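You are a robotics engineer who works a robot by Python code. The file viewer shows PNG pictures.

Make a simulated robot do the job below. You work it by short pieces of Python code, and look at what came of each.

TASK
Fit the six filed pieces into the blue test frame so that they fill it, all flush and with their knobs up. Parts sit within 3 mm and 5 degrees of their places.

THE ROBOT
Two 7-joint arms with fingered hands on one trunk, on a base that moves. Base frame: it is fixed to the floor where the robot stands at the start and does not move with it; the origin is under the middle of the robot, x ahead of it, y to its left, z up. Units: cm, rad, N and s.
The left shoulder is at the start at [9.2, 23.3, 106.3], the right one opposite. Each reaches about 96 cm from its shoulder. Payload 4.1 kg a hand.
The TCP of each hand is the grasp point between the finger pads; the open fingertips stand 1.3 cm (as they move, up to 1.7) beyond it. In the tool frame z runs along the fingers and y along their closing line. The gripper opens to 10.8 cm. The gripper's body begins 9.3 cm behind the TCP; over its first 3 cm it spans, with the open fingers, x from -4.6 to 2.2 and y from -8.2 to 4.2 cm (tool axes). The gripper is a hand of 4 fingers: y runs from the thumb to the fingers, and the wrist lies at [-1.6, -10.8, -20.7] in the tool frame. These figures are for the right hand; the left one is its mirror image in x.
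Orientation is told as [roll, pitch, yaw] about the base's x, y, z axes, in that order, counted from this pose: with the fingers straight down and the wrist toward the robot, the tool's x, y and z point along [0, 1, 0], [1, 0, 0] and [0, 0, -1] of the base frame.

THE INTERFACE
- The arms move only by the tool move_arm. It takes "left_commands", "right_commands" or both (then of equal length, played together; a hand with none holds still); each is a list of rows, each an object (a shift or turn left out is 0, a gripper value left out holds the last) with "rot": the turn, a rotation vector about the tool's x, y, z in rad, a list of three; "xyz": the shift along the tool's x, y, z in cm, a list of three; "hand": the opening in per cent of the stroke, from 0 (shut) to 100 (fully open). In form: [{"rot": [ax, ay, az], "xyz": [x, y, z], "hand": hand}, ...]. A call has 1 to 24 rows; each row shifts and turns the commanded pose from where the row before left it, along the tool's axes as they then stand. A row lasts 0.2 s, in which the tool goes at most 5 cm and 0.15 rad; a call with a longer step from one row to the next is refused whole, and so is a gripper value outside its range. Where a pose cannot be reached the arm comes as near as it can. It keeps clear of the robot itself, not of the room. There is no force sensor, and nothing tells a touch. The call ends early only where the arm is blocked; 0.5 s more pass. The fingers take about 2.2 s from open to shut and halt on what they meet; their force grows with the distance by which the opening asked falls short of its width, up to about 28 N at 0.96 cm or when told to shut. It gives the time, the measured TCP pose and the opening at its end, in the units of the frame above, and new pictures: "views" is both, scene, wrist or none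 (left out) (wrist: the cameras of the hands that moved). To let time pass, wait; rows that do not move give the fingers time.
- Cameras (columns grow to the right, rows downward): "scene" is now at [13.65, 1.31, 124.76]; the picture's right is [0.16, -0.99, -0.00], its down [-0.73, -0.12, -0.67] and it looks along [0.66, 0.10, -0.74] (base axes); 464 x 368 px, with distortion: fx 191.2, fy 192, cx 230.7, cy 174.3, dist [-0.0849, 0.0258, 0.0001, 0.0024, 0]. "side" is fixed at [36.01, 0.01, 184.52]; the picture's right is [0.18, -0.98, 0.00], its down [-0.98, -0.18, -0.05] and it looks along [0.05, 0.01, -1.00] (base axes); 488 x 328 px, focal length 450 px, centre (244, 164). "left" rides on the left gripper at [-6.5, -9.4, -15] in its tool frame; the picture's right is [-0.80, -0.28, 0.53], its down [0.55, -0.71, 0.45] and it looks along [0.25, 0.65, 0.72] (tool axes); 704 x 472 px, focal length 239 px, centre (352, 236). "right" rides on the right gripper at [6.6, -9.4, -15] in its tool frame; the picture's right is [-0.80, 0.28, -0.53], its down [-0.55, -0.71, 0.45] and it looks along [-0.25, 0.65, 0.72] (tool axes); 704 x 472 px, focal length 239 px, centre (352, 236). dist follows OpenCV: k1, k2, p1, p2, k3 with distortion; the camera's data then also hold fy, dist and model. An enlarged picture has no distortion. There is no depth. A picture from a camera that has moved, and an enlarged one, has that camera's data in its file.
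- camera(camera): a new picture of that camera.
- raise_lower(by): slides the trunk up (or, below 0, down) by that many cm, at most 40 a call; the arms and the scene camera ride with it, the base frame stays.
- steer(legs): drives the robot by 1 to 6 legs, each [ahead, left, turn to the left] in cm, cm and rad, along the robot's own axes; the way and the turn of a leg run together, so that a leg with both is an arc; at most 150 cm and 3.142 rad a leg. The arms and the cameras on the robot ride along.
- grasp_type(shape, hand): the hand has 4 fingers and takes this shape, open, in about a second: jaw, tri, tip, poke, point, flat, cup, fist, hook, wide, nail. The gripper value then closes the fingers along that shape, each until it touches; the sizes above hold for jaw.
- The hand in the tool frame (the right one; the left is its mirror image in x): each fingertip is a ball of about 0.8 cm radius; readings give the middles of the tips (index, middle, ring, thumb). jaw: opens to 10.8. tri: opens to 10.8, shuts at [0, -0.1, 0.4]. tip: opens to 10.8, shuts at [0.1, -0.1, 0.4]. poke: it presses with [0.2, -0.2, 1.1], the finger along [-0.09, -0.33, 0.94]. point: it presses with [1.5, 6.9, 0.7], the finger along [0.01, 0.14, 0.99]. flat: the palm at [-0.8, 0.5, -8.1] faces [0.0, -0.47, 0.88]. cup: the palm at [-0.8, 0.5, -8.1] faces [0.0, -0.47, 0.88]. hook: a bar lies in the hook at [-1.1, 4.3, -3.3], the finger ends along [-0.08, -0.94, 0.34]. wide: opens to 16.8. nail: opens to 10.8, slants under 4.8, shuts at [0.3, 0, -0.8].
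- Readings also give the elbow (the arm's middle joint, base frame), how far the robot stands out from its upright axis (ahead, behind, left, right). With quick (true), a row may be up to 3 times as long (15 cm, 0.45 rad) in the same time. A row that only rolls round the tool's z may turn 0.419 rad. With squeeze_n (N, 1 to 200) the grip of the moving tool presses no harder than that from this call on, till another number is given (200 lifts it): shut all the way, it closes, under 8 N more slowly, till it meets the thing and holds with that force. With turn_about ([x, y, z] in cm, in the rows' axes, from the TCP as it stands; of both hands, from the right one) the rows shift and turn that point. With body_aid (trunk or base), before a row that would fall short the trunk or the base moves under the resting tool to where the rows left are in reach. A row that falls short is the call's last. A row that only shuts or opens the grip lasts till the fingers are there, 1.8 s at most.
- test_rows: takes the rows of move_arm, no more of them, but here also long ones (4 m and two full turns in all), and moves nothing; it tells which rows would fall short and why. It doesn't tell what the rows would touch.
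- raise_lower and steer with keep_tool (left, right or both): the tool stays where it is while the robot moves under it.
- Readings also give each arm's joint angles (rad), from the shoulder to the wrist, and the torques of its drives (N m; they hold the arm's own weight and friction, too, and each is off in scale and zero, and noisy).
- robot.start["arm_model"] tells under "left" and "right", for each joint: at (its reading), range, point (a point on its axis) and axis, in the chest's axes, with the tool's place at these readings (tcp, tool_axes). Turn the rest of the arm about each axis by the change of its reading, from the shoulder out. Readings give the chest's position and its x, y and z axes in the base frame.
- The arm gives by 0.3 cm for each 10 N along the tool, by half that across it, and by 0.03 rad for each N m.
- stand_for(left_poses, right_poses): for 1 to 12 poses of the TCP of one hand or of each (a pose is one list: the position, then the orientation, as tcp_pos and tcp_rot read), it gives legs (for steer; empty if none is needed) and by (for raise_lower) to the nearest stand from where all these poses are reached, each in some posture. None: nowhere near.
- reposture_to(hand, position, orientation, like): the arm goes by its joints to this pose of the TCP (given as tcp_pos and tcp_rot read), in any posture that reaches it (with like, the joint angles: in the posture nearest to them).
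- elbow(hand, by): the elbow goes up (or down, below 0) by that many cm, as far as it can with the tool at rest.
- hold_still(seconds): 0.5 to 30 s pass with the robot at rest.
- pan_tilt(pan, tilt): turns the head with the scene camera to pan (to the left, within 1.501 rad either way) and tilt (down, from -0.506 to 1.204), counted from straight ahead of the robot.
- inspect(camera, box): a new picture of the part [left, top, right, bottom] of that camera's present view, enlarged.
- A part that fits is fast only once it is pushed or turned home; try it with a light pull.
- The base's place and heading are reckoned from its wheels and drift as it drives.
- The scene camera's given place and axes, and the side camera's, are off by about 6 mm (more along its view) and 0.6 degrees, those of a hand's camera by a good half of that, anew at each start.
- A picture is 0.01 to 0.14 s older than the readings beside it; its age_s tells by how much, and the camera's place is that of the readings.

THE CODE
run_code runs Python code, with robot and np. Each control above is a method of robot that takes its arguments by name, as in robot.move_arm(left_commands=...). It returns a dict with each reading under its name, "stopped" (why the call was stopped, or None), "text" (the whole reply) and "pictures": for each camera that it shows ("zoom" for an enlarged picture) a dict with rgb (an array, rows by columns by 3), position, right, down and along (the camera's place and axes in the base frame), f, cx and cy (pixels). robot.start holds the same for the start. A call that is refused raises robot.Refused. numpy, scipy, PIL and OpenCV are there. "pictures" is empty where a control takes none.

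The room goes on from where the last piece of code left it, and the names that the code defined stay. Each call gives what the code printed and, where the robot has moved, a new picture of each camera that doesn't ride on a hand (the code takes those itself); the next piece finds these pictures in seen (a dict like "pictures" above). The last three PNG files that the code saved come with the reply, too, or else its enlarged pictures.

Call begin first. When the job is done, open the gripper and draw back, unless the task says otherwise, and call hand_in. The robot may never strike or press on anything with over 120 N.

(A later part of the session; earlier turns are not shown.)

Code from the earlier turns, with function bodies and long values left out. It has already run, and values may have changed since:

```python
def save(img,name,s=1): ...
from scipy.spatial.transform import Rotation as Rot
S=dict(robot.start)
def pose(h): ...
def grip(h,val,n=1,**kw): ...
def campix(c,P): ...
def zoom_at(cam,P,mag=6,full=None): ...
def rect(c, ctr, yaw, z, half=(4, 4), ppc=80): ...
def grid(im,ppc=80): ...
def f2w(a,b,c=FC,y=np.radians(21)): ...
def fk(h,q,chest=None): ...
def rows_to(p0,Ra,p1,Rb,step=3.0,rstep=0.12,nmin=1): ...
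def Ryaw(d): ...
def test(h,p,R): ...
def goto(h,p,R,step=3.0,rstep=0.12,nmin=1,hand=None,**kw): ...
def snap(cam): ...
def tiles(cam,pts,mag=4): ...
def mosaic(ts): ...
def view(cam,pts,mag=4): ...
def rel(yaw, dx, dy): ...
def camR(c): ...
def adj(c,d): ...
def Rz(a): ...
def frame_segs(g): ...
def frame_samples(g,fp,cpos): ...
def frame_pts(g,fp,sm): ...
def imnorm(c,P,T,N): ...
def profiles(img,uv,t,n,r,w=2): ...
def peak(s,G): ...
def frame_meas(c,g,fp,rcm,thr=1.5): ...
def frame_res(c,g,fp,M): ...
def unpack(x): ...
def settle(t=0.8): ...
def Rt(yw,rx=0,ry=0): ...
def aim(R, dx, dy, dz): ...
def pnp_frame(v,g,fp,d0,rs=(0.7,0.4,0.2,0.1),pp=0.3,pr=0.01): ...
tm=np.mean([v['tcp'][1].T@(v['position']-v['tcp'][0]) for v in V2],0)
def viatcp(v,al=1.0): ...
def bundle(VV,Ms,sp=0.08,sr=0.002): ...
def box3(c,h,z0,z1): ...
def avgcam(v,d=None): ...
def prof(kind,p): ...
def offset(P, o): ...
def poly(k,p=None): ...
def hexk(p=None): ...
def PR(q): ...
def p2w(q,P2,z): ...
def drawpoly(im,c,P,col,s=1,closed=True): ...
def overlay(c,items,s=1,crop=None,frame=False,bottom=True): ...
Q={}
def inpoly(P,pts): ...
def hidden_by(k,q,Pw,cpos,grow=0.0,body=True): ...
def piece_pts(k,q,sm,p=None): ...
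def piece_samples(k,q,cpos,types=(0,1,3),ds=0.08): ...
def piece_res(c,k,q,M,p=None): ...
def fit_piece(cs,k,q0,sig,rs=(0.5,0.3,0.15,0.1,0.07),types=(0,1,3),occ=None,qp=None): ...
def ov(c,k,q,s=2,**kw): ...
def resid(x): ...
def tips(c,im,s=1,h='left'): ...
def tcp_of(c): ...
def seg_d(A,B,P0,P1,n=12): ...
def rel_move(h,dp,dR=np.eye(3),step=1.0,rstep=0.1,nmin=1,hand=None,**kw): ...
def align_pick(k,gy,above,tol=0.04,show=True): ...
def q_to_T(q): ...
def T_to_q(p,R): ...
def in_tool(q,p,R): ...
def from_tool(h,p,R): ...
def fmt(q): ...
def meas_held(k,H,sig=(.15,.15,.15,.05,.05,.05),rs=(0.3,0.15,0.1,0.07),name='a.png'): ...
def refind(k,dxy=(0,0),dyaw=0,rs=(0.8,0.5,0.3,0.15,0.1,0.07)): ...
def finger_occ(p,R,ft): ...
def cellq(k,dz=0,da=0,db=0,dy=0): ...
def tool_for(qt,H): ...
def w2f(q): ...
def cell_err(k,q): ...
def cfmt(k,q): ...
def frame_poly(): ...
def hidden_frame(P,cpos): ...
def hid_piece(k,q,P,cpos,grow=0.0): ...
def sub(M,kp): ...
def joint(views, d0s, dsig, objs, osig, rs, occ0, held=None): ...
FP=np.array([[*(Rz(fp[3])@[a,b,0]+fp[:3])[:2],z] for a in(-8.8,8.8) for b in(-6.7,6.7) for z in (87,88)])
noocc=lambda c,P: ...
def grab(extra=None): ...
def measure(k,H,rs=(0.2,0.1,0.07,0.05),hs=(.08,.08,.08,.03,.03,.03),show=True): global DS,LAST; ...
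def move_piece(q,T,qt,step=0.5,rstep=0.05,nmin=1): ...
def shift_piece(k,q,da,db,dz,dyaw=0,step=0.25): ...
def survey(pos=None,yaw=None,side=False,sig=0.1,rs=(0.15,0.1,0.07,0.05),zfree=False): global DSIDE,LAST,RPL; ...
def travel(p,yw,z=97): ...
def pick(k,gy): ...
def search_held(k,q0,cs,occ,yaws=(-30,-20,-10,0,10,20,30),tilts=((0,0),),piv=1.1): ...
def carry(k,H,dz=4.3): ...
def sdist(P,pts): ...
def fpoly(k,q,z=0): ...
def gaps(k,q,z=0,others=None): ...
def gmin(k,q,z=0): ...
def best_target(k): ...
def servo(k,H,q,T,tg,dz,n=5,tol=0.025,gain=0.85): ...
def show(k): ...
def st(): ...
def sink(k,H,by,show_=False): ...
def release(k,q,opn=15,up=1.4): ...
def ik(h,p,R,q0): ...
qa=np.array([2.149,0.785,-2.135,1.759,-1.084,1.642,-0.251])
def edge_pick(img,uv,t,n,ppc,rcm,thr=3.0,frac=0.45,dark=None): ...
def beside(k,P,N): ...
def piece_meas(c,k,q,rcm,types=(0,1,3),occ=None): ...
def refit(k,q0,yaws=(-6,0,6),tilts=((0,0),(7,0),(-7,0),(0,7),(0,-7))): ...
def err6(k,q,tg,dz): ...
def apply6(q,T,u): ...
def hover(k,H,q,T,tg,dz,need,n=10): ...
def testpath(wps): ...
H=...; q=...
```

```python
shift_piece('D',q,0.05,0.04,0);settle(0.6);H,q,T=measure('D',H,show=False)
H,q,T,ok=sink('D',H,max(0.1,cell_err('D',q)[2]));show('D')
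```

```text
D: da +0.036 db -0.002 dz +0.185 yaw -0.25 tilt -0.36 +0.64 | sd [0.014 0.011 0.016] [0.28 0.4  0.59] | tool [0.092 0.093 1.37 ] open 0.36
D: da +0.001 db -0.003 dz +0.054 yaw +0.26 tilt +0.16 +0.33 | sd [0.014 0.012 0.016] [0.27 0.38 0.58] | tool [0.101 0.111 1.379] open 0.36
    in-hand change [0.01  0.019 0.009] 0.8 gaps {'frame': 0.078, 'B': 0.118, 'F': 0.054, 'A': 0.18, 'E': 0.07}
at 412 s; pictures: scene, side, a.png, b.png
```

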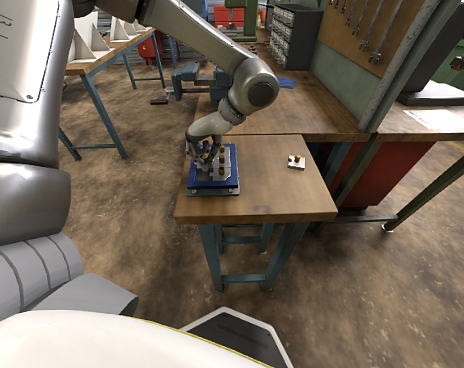

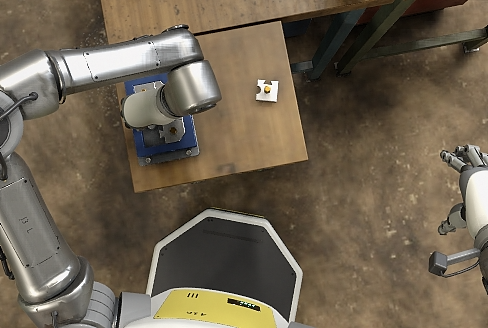

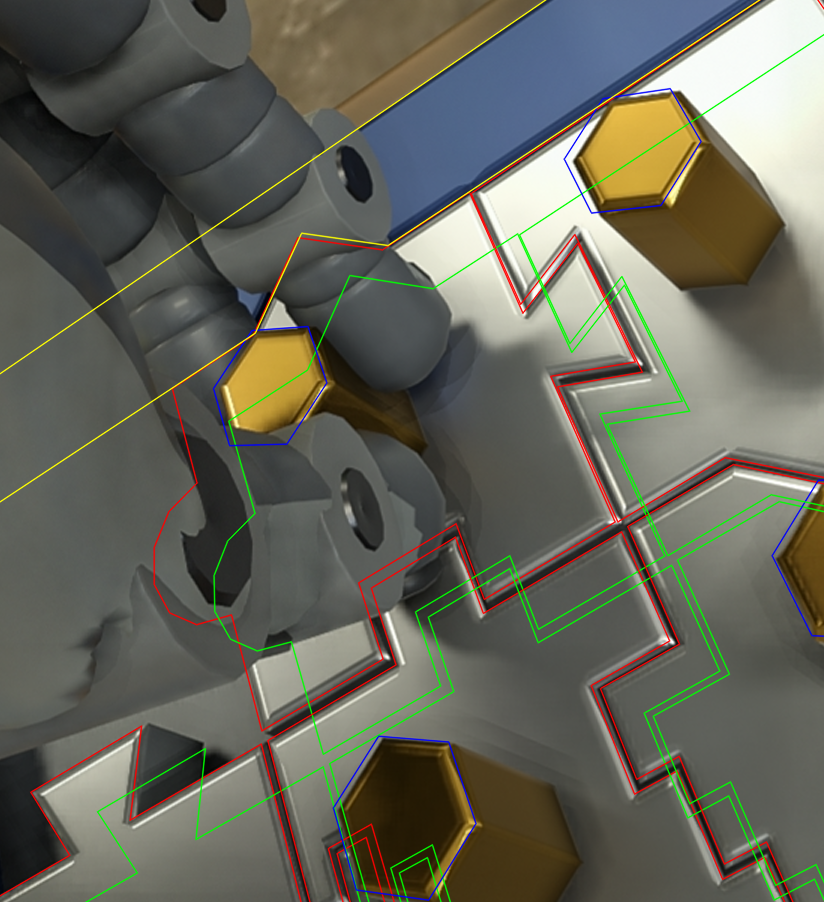

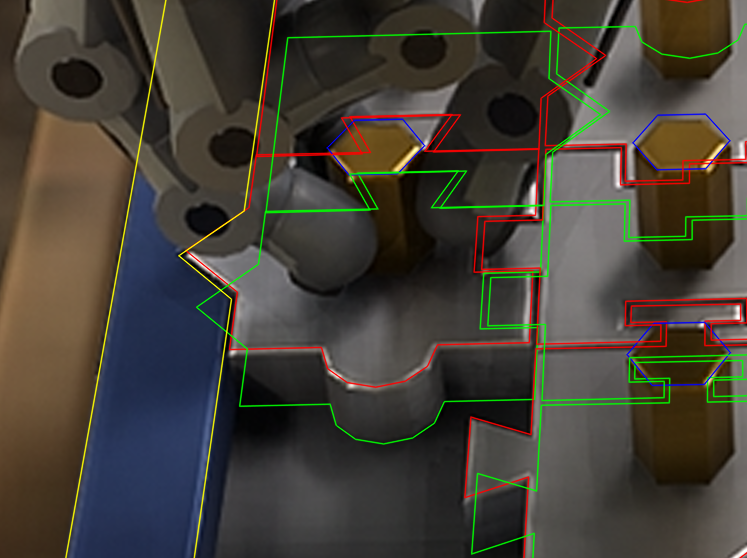

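```python
release('D',q);survey([47,29,96],21,side=True,sig=0.15,rs=(0.15,0.15,0.1,0.07,0.05))
tg=best_target('C')
pe=Q['C'][:2];pc=cellq('C')[:2]
print(testpath([([*(pe+[47,29])/2,97],103,4),([*pe,96],185,5),([*pe,88.7],185,2),([*pe,94],185,1),([*pc,94],111,6),([*pc,89.5],111,2)]))
qj=ik('left',np.r_[pe,88.7],Ryaw(185),qa);P,R,pts=fk('left',qj);print(qj,P,[p.round(0) for p in pts[3:]],P+R@tm)
```

```text
1.81 [[-1.03, 1.64, 0.47], [0.97, 1.55, 0.39], [2.77, -0.76, -5.98], [0.0, -1.73, 0.32]]
B: da +0.023 db -0.024 dz +0.005 yaw +0.15 tilt +0.01 +0.01 [0.006 0.004 0.008]
F: da +0.036 db -0.030 dz +0.001 yaw +0.25 tilt +0.04 +0.06 [0.006 0.004 0.008]
A: da +0.058 db -0.011 dz +0.005 yaw +0.04 tilt +0.01 +0.02 [0.008 0.005 0.009]
E: da +0.036 db +0.012 dz +0.005 yaw +0.36 tilt +0.02 +0.03 [0.007 0.005 0.009]
D: da +0.042 db +0.013 dz +0.001 yaw +0.15 tilt +0.01 -0.03 [0.005 0.005 0.008]
['fr 379/0.99 B 251/0.80 F 286/0.97 A 225/0.97 E 245/0.97 D 284/0.98', 'fr 387/0.99 B 244/0.96 F 221/0.98 A 180/0.81 E 208/0.88 D 292/0.88', 'fr 339/0.99 B 264/0.98 F 268/1.00 A 204/1.00 E 236/0.97 D 296/0.95']
target [ 0.008 -0.008  0.208] {'frame': 0.094, 'B': 0.081, 'F': 0.163, 'A': 4.075, 'E': 4.712, 'D': 0.091}
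every row is in reach
[ 1.8951  0.3871 -2.1252  0.9705 -0.3336  1.6641  0.6711] [58.1822 -1.4431 88.7   ] [array([ 46.,  20., 118.]), array([ 55.,  16., 116.]), array([ 69.,  -2., 109.]), array([ 66.,  -2., 105.])] [ 66.9416   5.8196 103.7755]
at 421 s; pictures: scene, side, a.png, b.png, c.png
```

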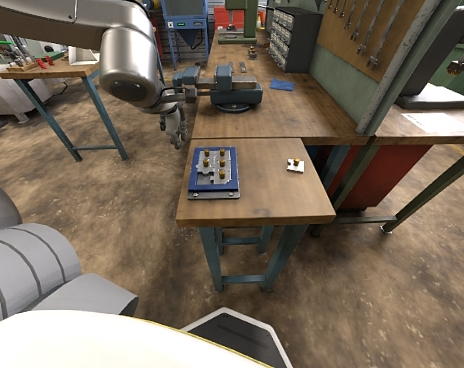

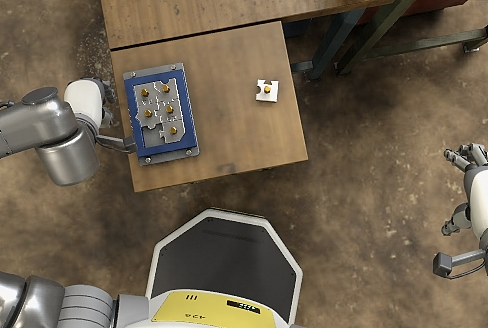

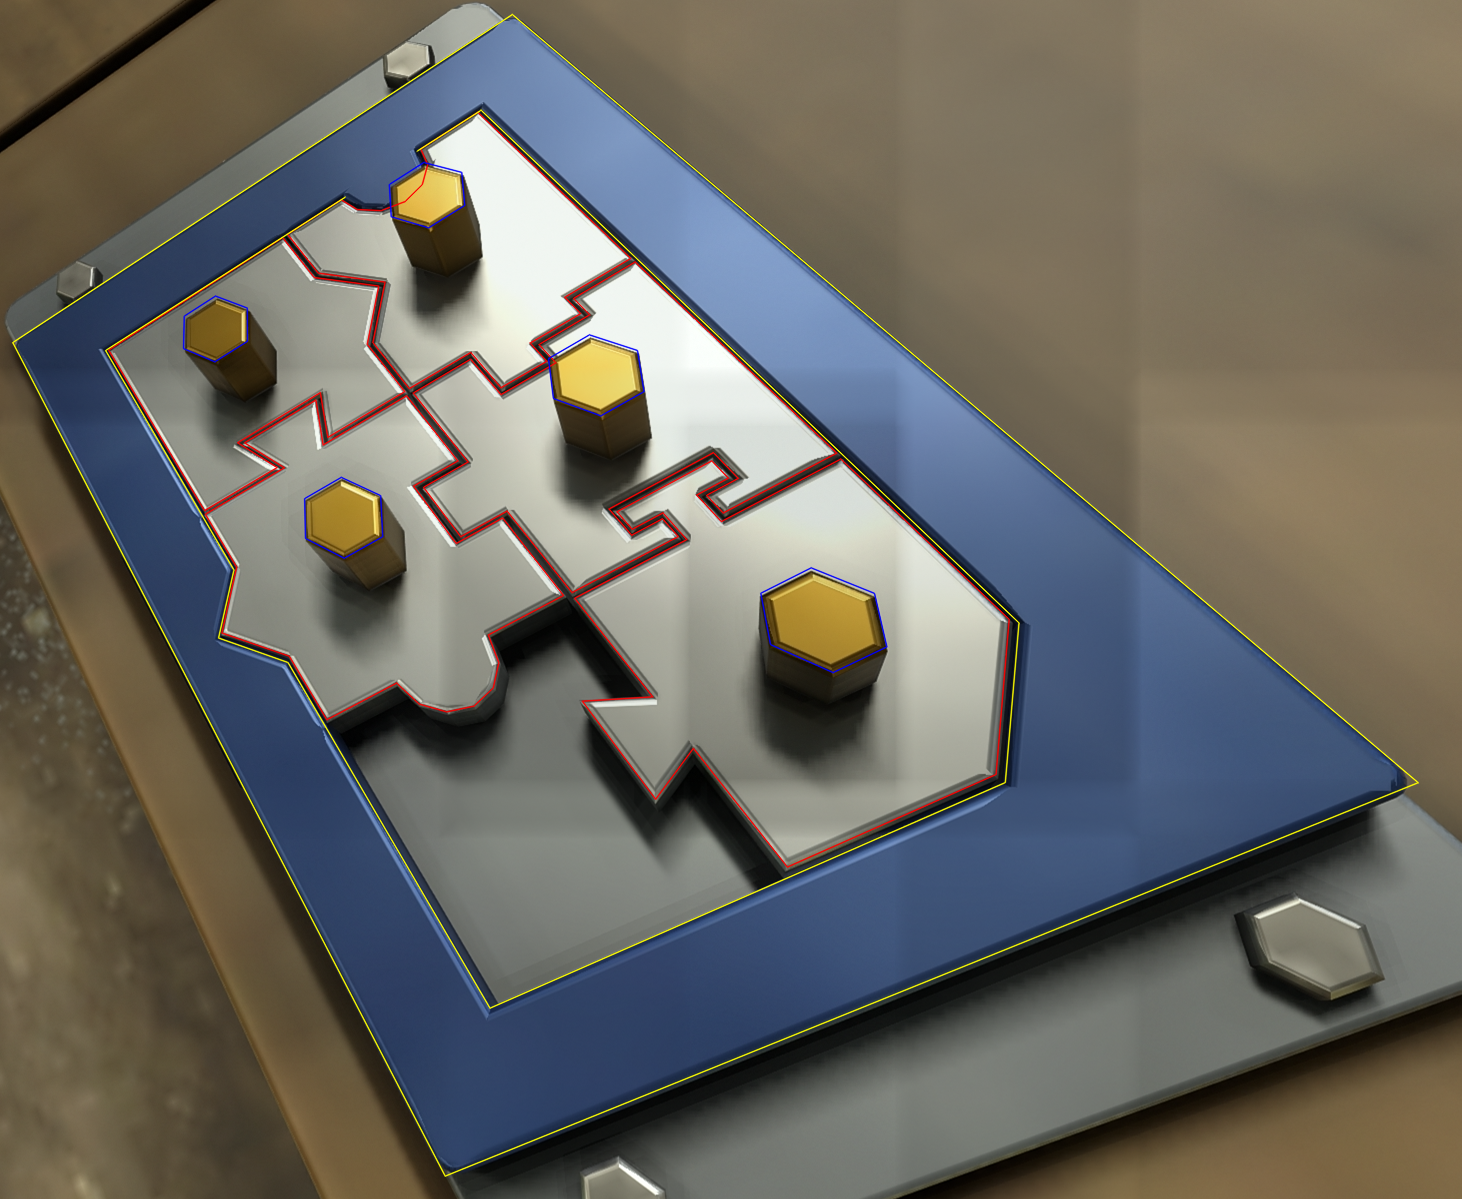

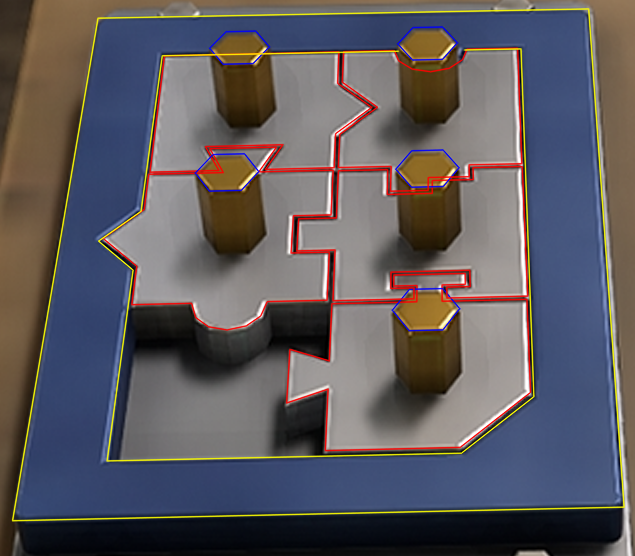

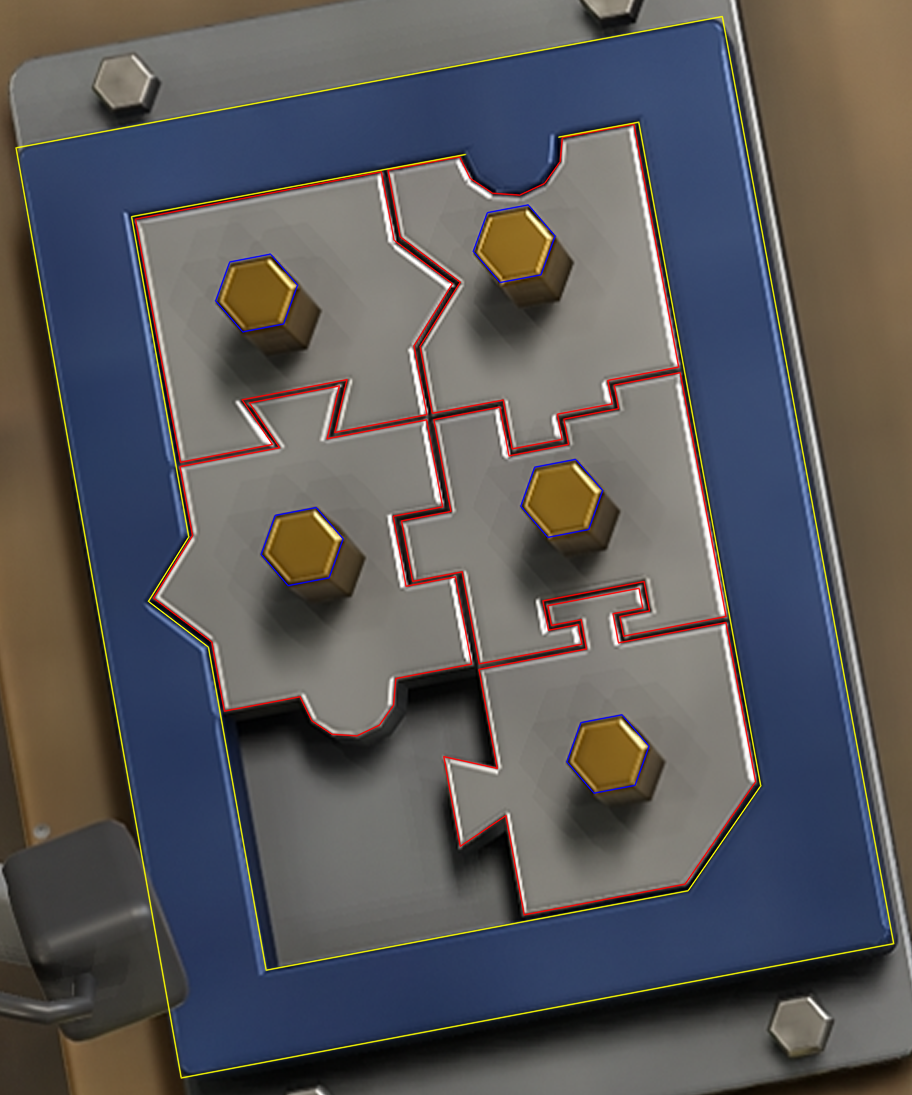

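```python
H,q,c=pick('C',90)
if S['left_opening']>0.1:
    rel_move('left',[0,0,0.4],step=0.2);settle(1.5);q0=from_tool(H,*pose('left'));q0[4:]=0
    H,q=refit('C',q0)
```

```text
piece [58.2172 -1.4907 87.2721] 94.98 [(278, 0.95)] err [ 0.1497 -0.1681 -1.0792] [ 0.1733 -0.1277  0.5465]
piece [58.1998 -1.5905 87.2718] 94.91 [(257, 0.96)] err [ 0.0914  0.0762 -0.0992] [0.5177 0.377  0.0063]
piece [58.205  -1.5261 87.2864] 94.98 [(224, 0.93)] err [-0.0019 -0.0494 -0.0089] [-0.404   0.0211  0.0884]
piece [58.2027 -1.528  87.2885] 94.93 [(237, 0.97)] err [-0.0053 -0.0504 -2.2115] [-0.4015  0.0246  0.0386]
piece [58.2566 -1.4649 87.2484] 94.9 [(151, 0.91)] err [0.0508 0.0887 0.1128] [ 0.2029 -0.2971  0.024 ]
piece [58.3471 -1.529  87.2498] 94.91 [(148, 0.89)] err [-0.0174 -0.0015  0.0985] [-0.0806  0.1406 -0.0039]
piece [58.1888 -1.5812 87.2844] 95.04 [(143, 0.87)] err [-0.0176 -0.0814 -0.1032] [-0.1084  0.0762  0.0989]
0.53 [[-0.91, 0.75, 0.45], [1.04, 1.12, 0.44], [2.75, -0.62, -6.77], [-0.04, -1.28, 0.25]]
held xyz [58.28  -1.632 87.298] yaw 95.22 tilt [ 0.73 -0.03] [(164, 0.96)] in tool [0.1825 0.0195 1.4941] sd [0.018  0.0146 0.0374] [0.2318 0.4685 0.3793]
0.7 [[-0.91, 0.75, 0.45], [0.95, 1.09, 0.36], [2.66, -0.43, -7.09], [0.05, -1.15, 0.31]]
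held xyz [58.423 -1.591 87.911] yaw 96.07 tilt [ 0.39 -3.22] [(187, 0.96)] in tool [ 0.1934 -0.021   1.4893] sd [0.0201 0.0173 0.0453] [0.2067 0.4137 0.3688]
175 xyz [58.475 -1.661 88.324] yaw 94.70 tilt [-0.67 -2.24] [(180, 0.97)]
175 xyz [58.477 -1.659 88.329] yaw 94.70 tilt [-0.67 -2.25] [(180, 0.97)]
175 xyz [58.474 -1.661 88.322] yaw 94.71 tilt [-0.69 -2.24] [(180, 0.97)]
xyz [58.369 -1.702 88.164] yaw 94.61 tilt [-1.19 -1.87] ['fr 0/0.00 C 88/0.93', 'fr 420/0.91 C 126/0.85'] [0.2364 0.0838 1.6363] 0.62
at 444 s; pictures: scene, side, a.png, b.png
```

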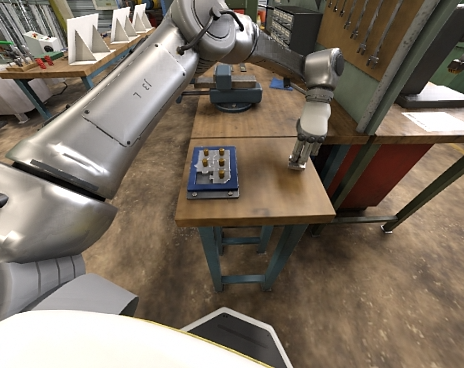

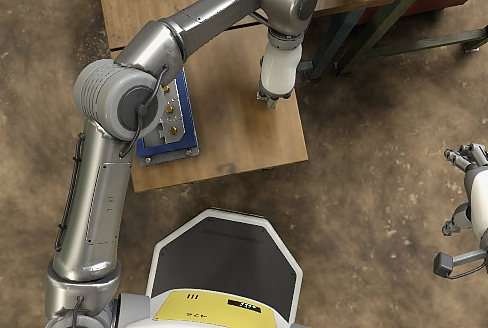

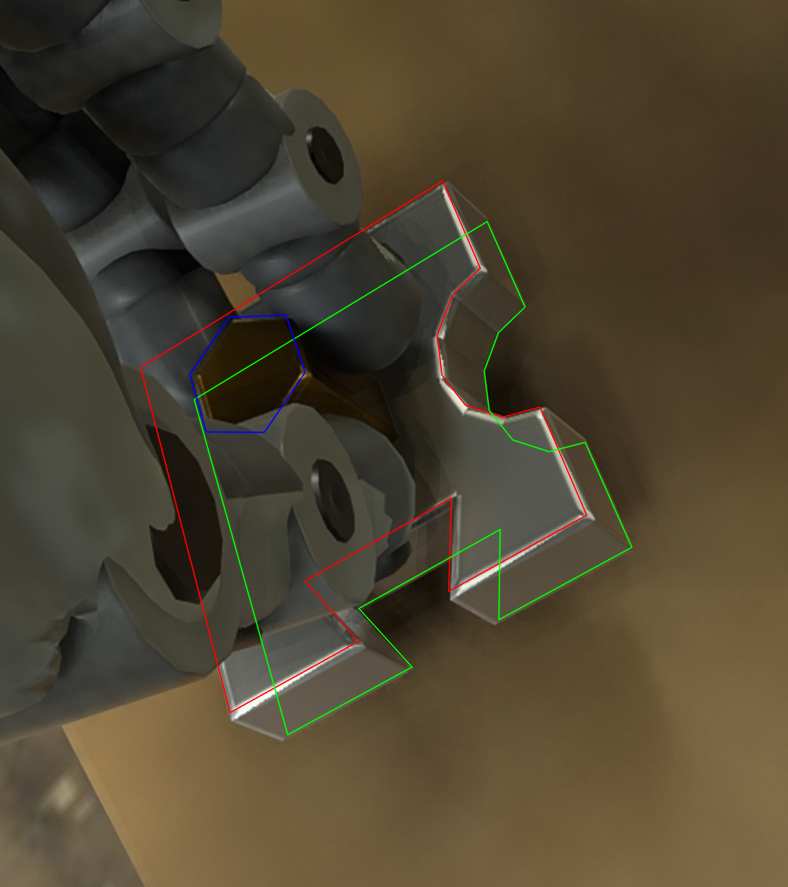

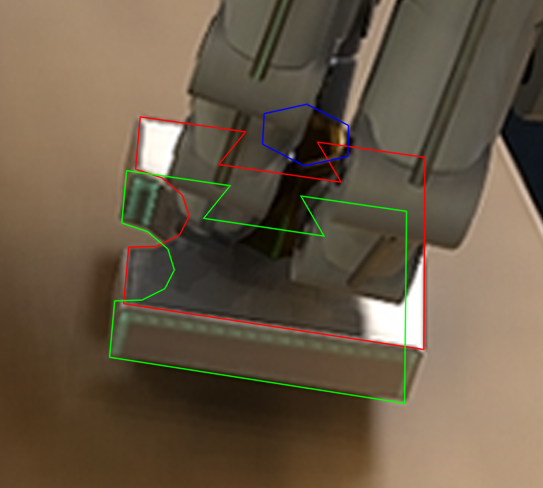

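```python
rel_move('left',[0,0,0.7],step=0.3)
goto('left',[47,5,pose('left')[0][2]],Ryaw(111),step=1.0,rstep=0.07);settle(1.5);print(S['left_opening'],S['left_fingertips'])
H1=H;H,q=refit('C',from_tool(H,*pose('left')),yaws=(-5,0,5),tilts=((0,0),(5,0),(-5,0),(0,5),(0,-5)))
ch=np.degrees(Rot.from_matrix(H1[1].T@H[1]).magnitude());print(ch)
if S['left_opening']>0.1 and ch<5 and carry('C',H,4.6):
    H,q,T=measure('C',H,rs=(0.3,0.2,0.1,0.07,0.05),hs=(.15,.15,.2,.05,.05,.05))
```

```text
0.59 [[-0.98, 0.81, 0.43], [1.01, 0.94, 0.31], [2.66, -0.43, -7.09], [-0.13, -1.08, 0.28]]
177 xyz [46.756  5.162 88.957] yaw 19.70 tilt [-1.99 -1.4 ] [(186, 0.95)]
175 xyz [46.754  5.163 88.954] yaw 19.71 tilt [-2.01 -1.39] [(186, 0.94)]
169 xyz [46.794  5.137 89.048] yaw 19.65 tilt [-1.61 -1.53] [(186, 0.91)]
xyz [46.792  5.208 89.013] yaw 19.89 tilt [-3.45 -2.04] ['fr 0/0.00 C 159/0.82', 'fr 421/0.91 C 160/0.82'] [0.1485 0.096  1.6969] 0.59
3.526667083659484
0.65 [[-0.97, 0.66, 0.35], [1.04, 0.9, 0.26], [2.66, -0.43, -7.09], [-0.14, -1.18, 0.17]] [2.232, 0.881, -2.155, 1.93, -1.037, 1.681, -0.129]
C: da +0.143 db -0.089 dz +4.611 yaw -0.50 tilt -0.63 -0.97 | sd [0.009 0.009 0.014] [0.19 0.34 0.35] | tool [ 0.108 -0.011  1.553] open 0.65
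    ['fr 303/0.96 C 187/0.89 B 259/0.98 F 224/0.98 A 220/0.92 E 222/0.99 D 217/0.99', 'fr 272/1.00 C 254/0.84 B 244/0.97 F 198/0.99 A 136/0.82 E 19/0.95 D 69/0.90']
at 456 s; pictures: scene, side, a.png, b.png
```

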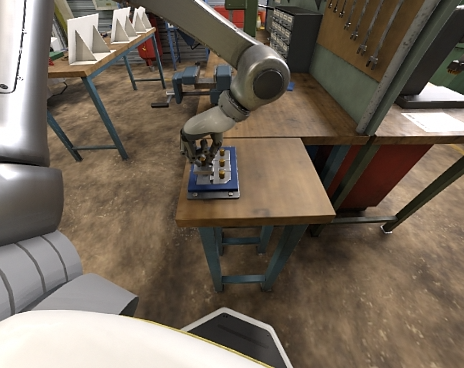

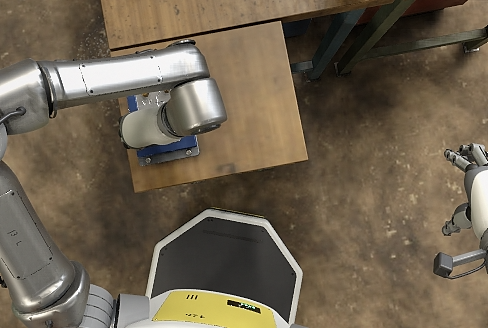

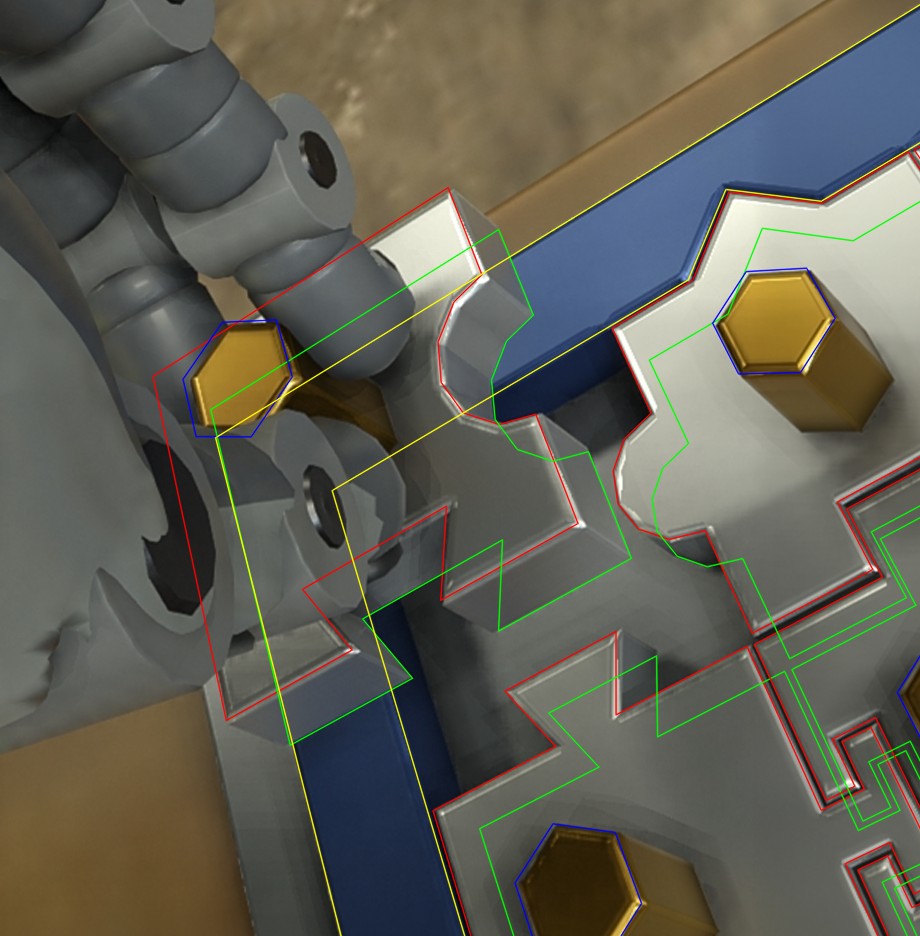

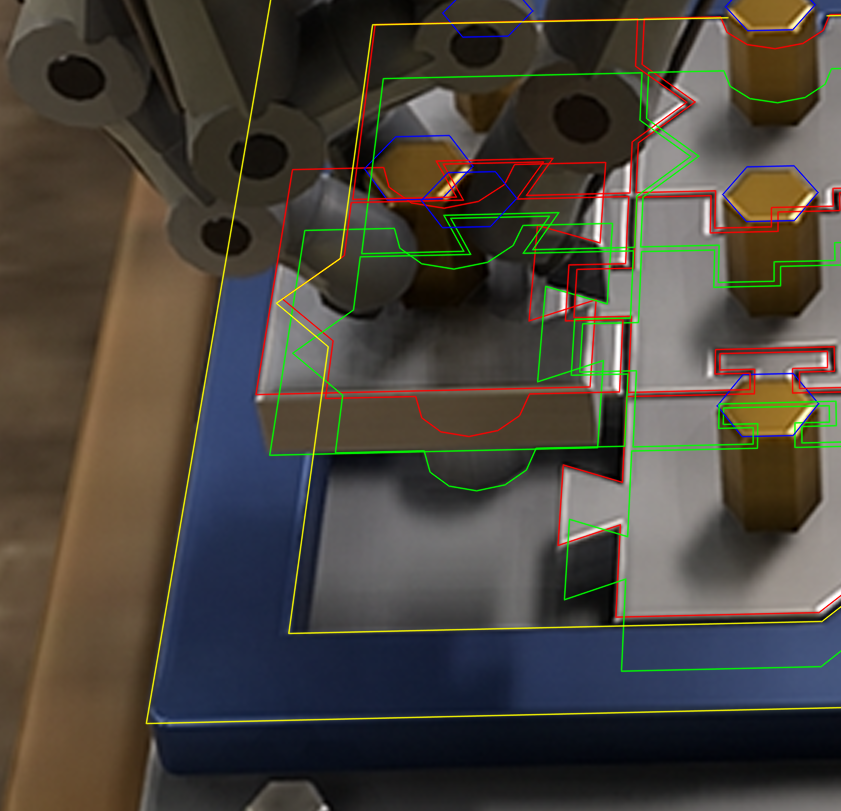

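```python
apply6(q,T,-err6('C',q,tg,2.0));settle(0.8);H,q,T=measure('C',H,show=False)
H,q,T,ok=hover('C',H,q,T,tg,1.38,0.05);print(ok)
if ok:
    for by in(0.25,0.25,0.35,0.3):
        H,q,T,ok=sink('C',H,by)
        if not ok: break
show('C')
```

```text
C: da +0.023 db +0.010 dz +2.044 yaw +0.43 tilt +1.62 -0.11 | sd [0.009 0.009 0.015] [0.19 0.36 0.35] | tool [0.102 0.032 1.56 ] open 0.49
     gap 0.037
C: da +0.035 db -0.001 dz +1.346 yaw -0.17 tilt -0.42 -0.19 | sd [0.009 0.008 0.013] [0.18 0.28 0.35] | tool [0.092 0.035 1.577] open 0.5
     gap 0.064
True
C: da +0.016 db +0.087 dz +1.103 yaw -0.50 tilt -0.73 -0.99 | sd [0.011 0.009 0.013] [0.25 0.27 0.47] | tool [0.079 0.047 1.61 ] open 0.5
    in-hand change [-0.013  0.011  0.033] 0.95 gaps {'frame': 0.005, 'B': 0.04, 'F': 0.207, 'A': 4.093, 'E': 4.655, 'D': 0.045}
C: da +0.055 db +0.027 dz +0.889 yaw -0.37 tilt -0.89 -1.13 | sd [0.016 0.01  0.015] [0.3  0.31 0.63] | tool [0.076 0.029 1.588] open 0.5
    in-hand change [-0.003 -0.017 -0.022] 0.25 gaps {'frame': 0.074, 'B': 0.023, 'F': 0.134, 'A': 4.028, 'E': 4.618, 'D': 0.031}
C: da +0.001 db -0.019 dz +0.482 yaw -0.51 tilt -0.06 -1.13 | sd [0.016 0.01  0.015] [0.31 0.32 0.64] | tool [0.072 0.011 1.591] open 0.5
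    in-hand change [-0.004 -0.018  0.003] 0.85 gaps {'frame': 0.097, 'B': 0.067, 'F': 0.142, 'A': 4.072, 'E': 4.667, 'D': 0.045}
C: da +0.032 db +0.013 dz +0.202 yaw -0.23 tilt +0.08 -1.24 | sd [0.019 0.012 0.02 ] [0.37 0.43 0.78] | tool [0.052 0.018 1.62 ] open 0.5
    in-hand change [-0.02   0.007  0.029] 0.35 gaps {'frame': 0.073, 'B': 0.038, 'F': 0.15, 'A': 4.046, 'E': 4.645, 'D': 0.058}
at 466 s; pictures: scene, side, a.png, b.png
```

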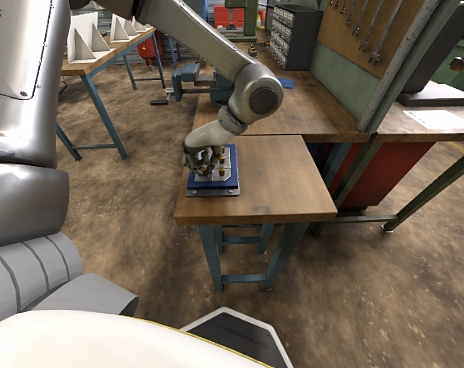

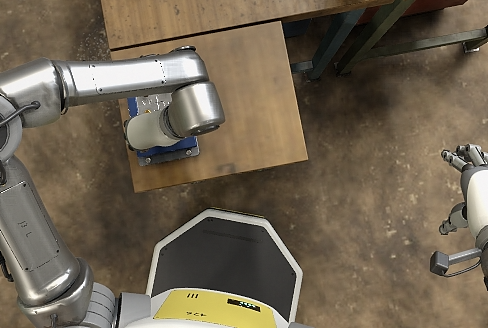

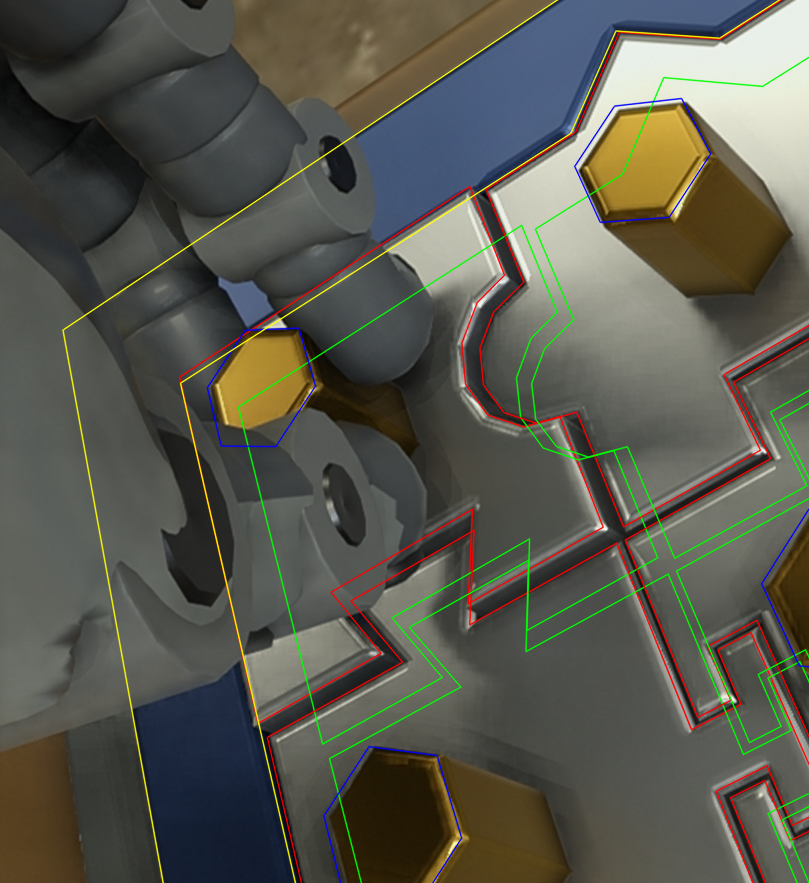

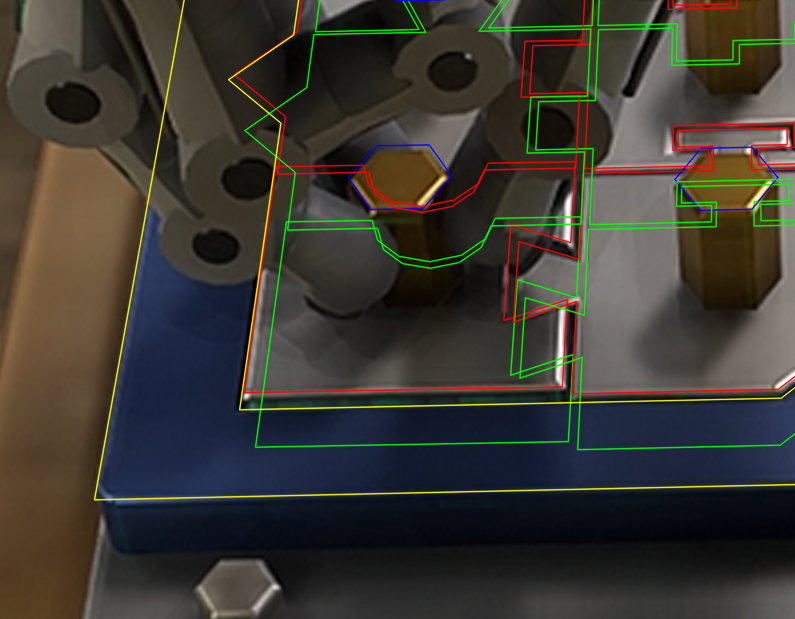

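```python
H,q,T,ok=sink('C',H,0.21)
if abs(cell_err('C',q)[2])<0.09:
    release('C',q);survey([46,32,98],21,side=True)
    USEK=True;survey(side=True,zfree=True);USEK=False
    cs,qs=LAST
    save(cs[0]['rgb'],'a.png');save(cs[1]['rgb'],'b.png',2);save(cs[2]['rgb'],'c.png',1.5)
```

```text
C: da +0.077 db +0.007 dz -0.005 yaw -0.14 tilt +0.58 -0.96 | sd [0.02  0.012 0.021] [0.39 0.44 0.81] | tool [0.075 0.026 1.617] open 0.5
    in-hand change [ 0.023  0.008 -0.003] 0.54 gaps {'frame': 0.072, 'B': -0.001, 'F': 0.144, 'A': 4.009, 'E': 4.609, 'D': 0.023}
1.7 [[-0.92, 1.57, 0.39], [1.0, 1.58, 0.32], [2.71, -0.75, -5.99], [-0.03, -1.6, 0.31]]
B: da -0.002 db -0.019 dz +0.005 yaw -0.02 tilt -0.01 +0.01 [0.006 0.005 0.008]
F: da +0.027 db -0.031 dz +0.002 yaw +0.29 tilt -0.01 +0.03 [0.006 0.004 0.008]
A: da +0.054 db -0.011 dz +0.006 yaw +0.04 tilt -0.01 +0.00 [0.007 0.005 0.008]
E: da +0.036 db +0.013 dz +0.004 yaw +0.23 tilt -0.00 +0.02 [0.007 0.005 0.009]
D: da +0.054 db +0.015 dz -0.003 yaw +0.09 tilt +0.01 +0.05 [0.006 0.005 0.009]
C: da +0.046 db +0.006 dz -0.000 yaw -0.09 tilt -0.00 +0.03 [0.006 0.005 0.009]
['fr 351/0.95 B 210/0.85 F 268/0.99 A 214/1.00 E 192/0.97 D 212/0.99 C 134/0.96', 'fr 363/1.00 B 235/0.93 F 221/0.99 A 180/0.83 E 222/0.87 D 241/0.93 C 224/0.92', 'fr 324/1.00 B 256/0.97 F 268/1.00 A 204/1.00 E 236/0.98 D 254/0.96 C 245/0.96']
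B: da -0.006 db -0.015 dz +0.027 yaw -0.03 tilt -0.22 +0.26 [0.006 0.005 0.014]
F: da +0.027 db -0.027 dz +0.010 yaw +0.23 tilt -0.24 +0.37 [0.007 0.004 0.013]
A: da +0.046 db -0.007 dz +0.020 yaw +0.03 tilt -0.08 +0.05 [0.01  0.004 0.015]
E: da +0.031 db +0.015 dz +0.012 yaw +0.20 tilt -0.13 +0.09 [0.009 0.005 0.016]
D: da +0.056 db +0.018 dz +0.001 yaw +0.07 tilt -0.12 +0.43 [0.007 0.005 0.016]
C: da +0.044 db +0.009 dz +0.010 yaw -0.15 tilt -0.42 +0.15 [0.007 0.005 0.017]
['fr 351/0.97 B 252/0.95 F 310/0.99 A 256/0.99 E 234/0.97 D 254/0.97 C 176/0.96', 'fr 363/1.00 B 277/0.92 F 264/0.98 A 223/0.85 E 264/0.89 D 283/0.94 C 266/0.91', 'fr 324/1.00 B 298/0.98 F 310/0.99 A 246/0.99 E 278/0.98 D 293/0.98 C 287/0.97']
at 477 s; pictures: scene, side, a.png, b.png, c.png
```

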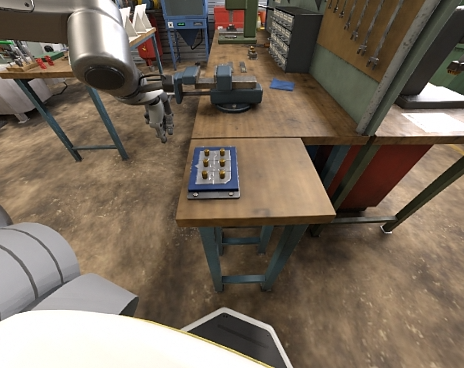

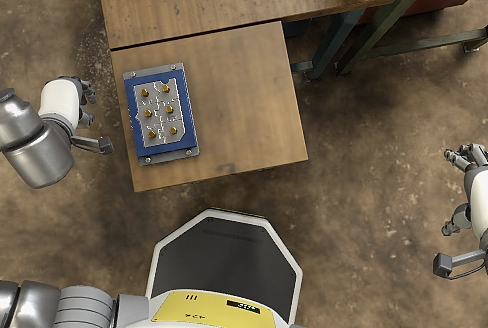

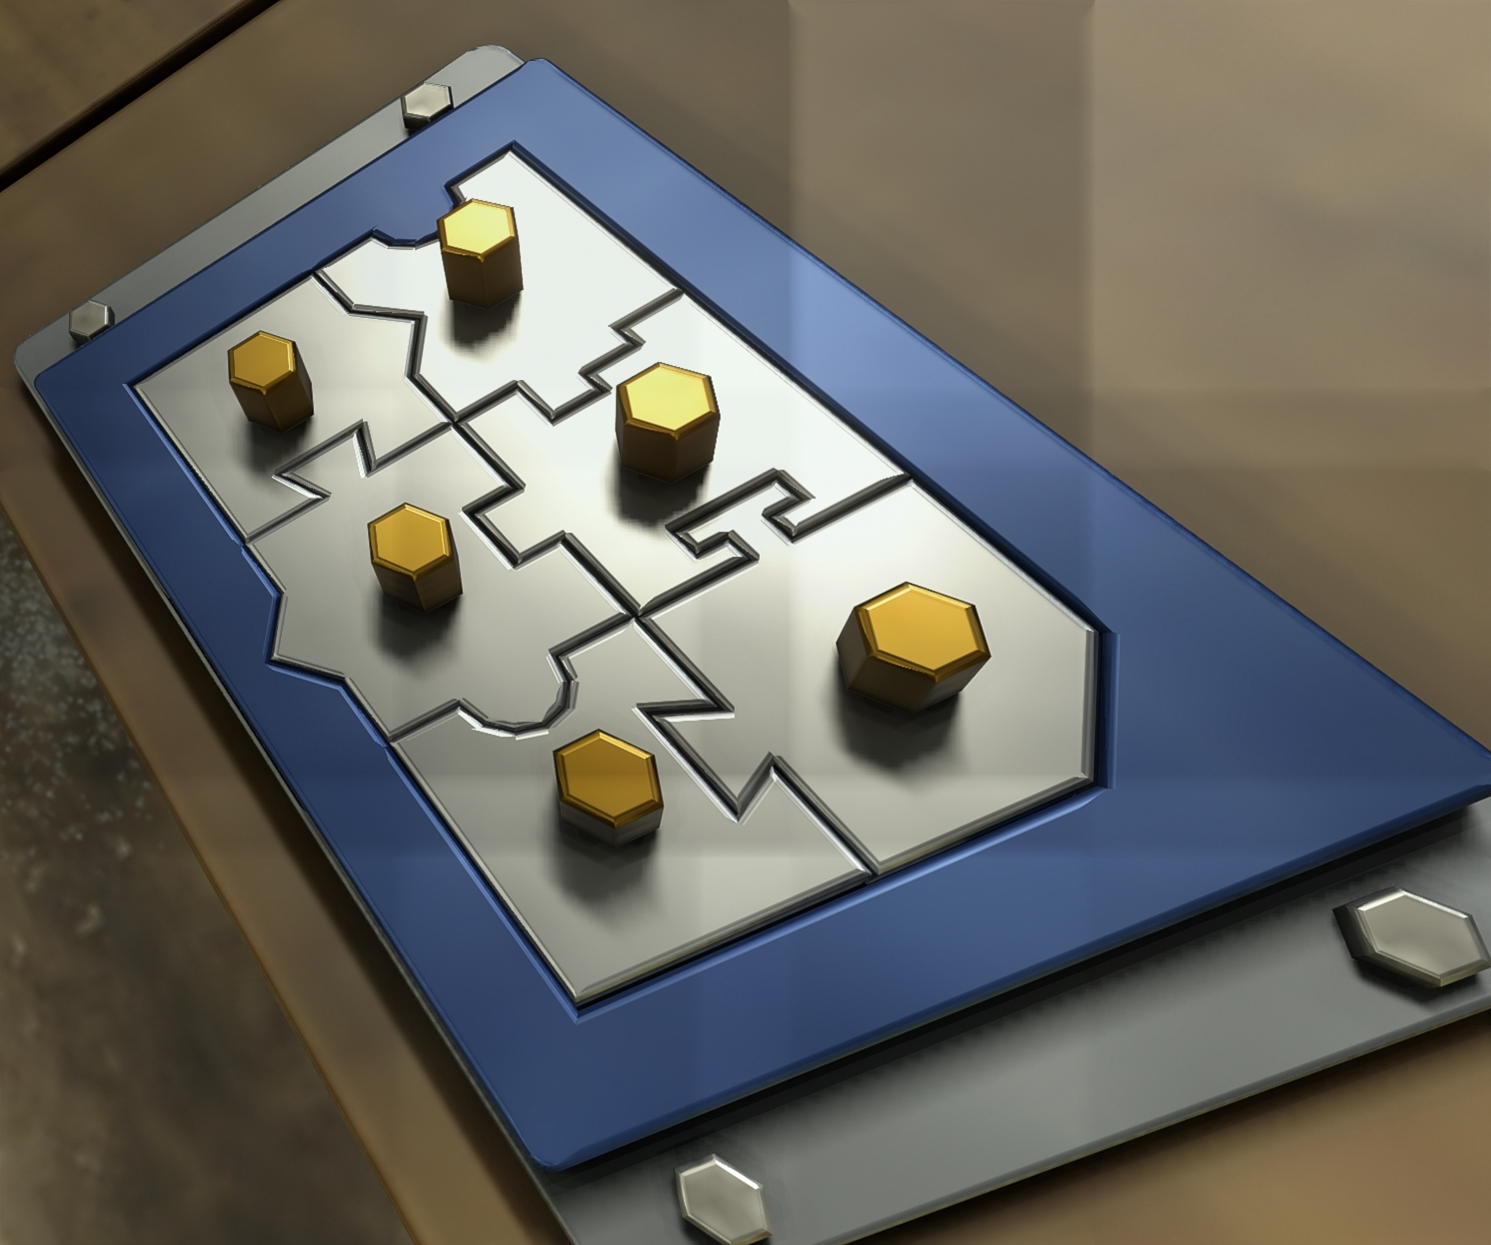

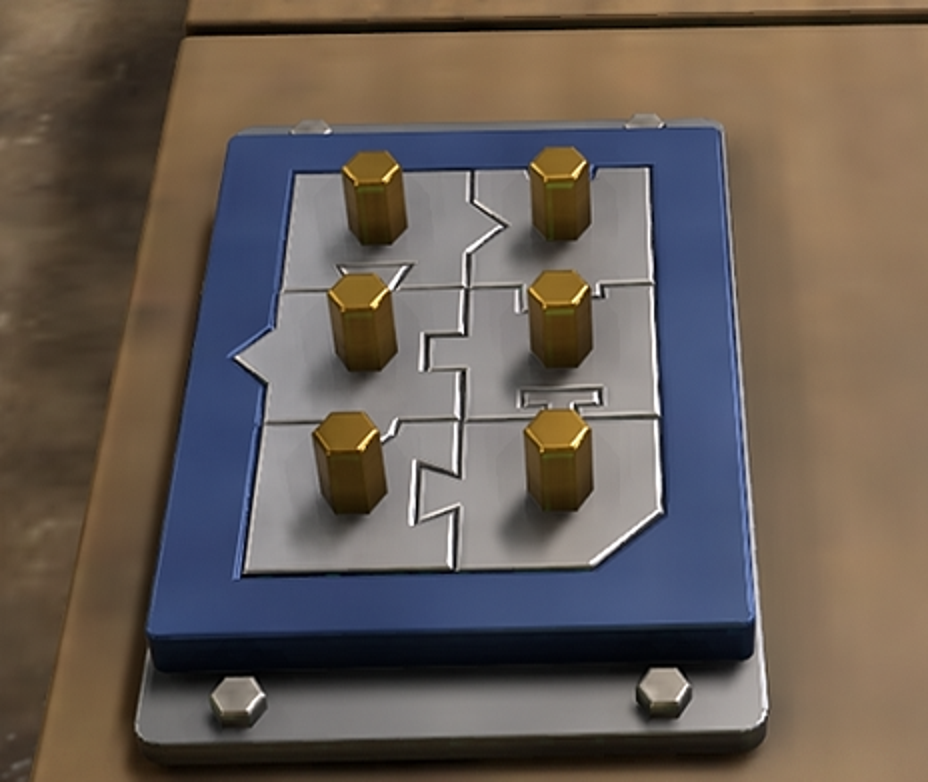

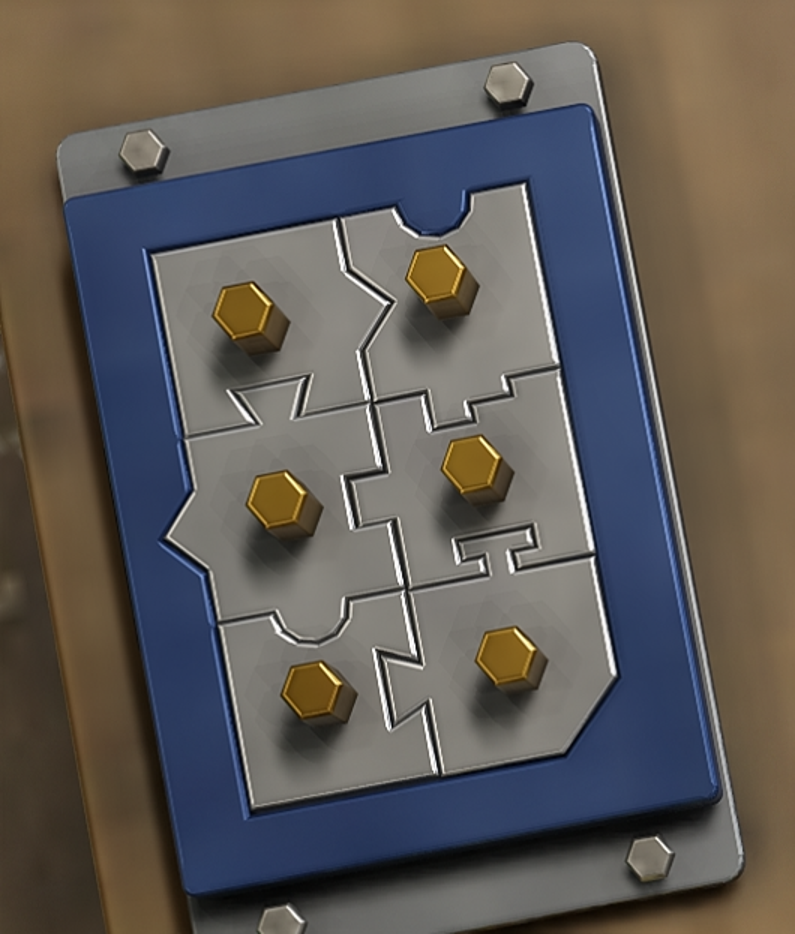

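```python
goto('left',[44,33,112],Ryaw(10),step=2)
grip('left',100,squeeze_n=200);r=settle(2)
print(r['left_tcp_pos'],r['left_opening'],r['right_tcp_pos'],r['right_opening'])
save(view('side',FP,6)['rgb'],'a.png',1.3)
```

```text
[43.84, 33.0, 111.97] 10.41 [41.64, -33.02, 112.27] 10.79
at 483 s; pictures: scene, side, a.png
```

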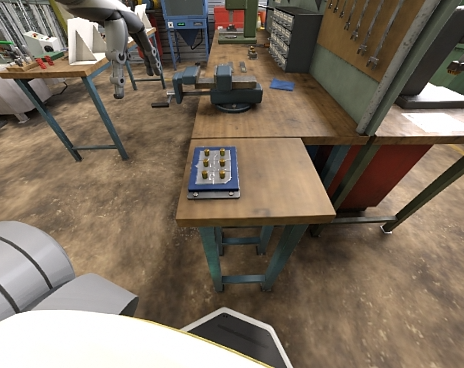

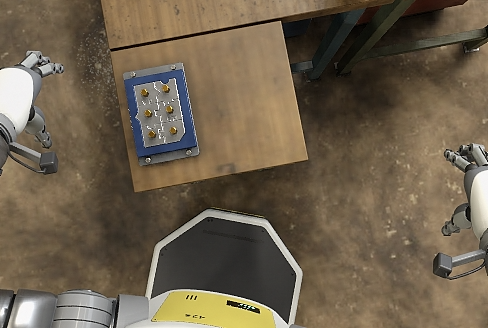

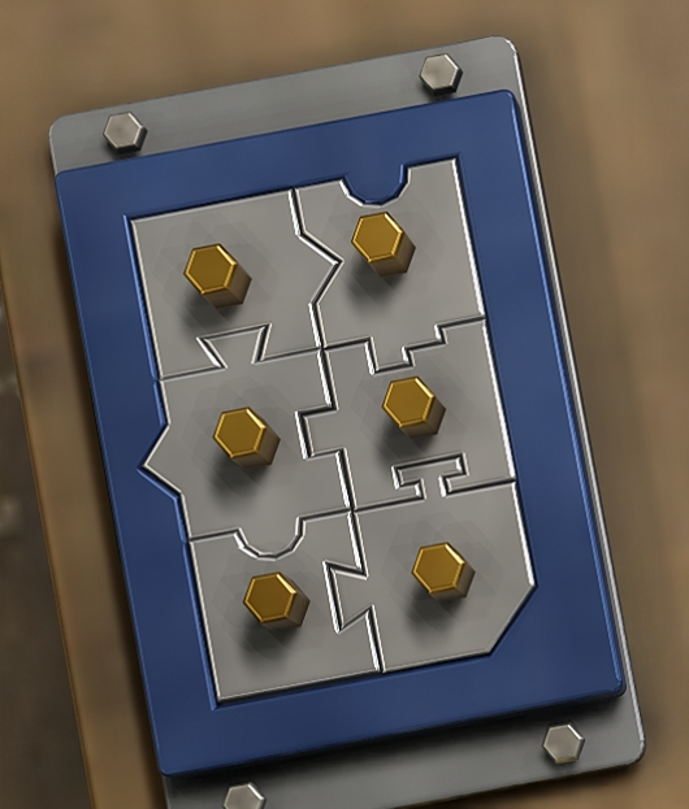

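Request:
hand_in()

```text
Handed in.
```

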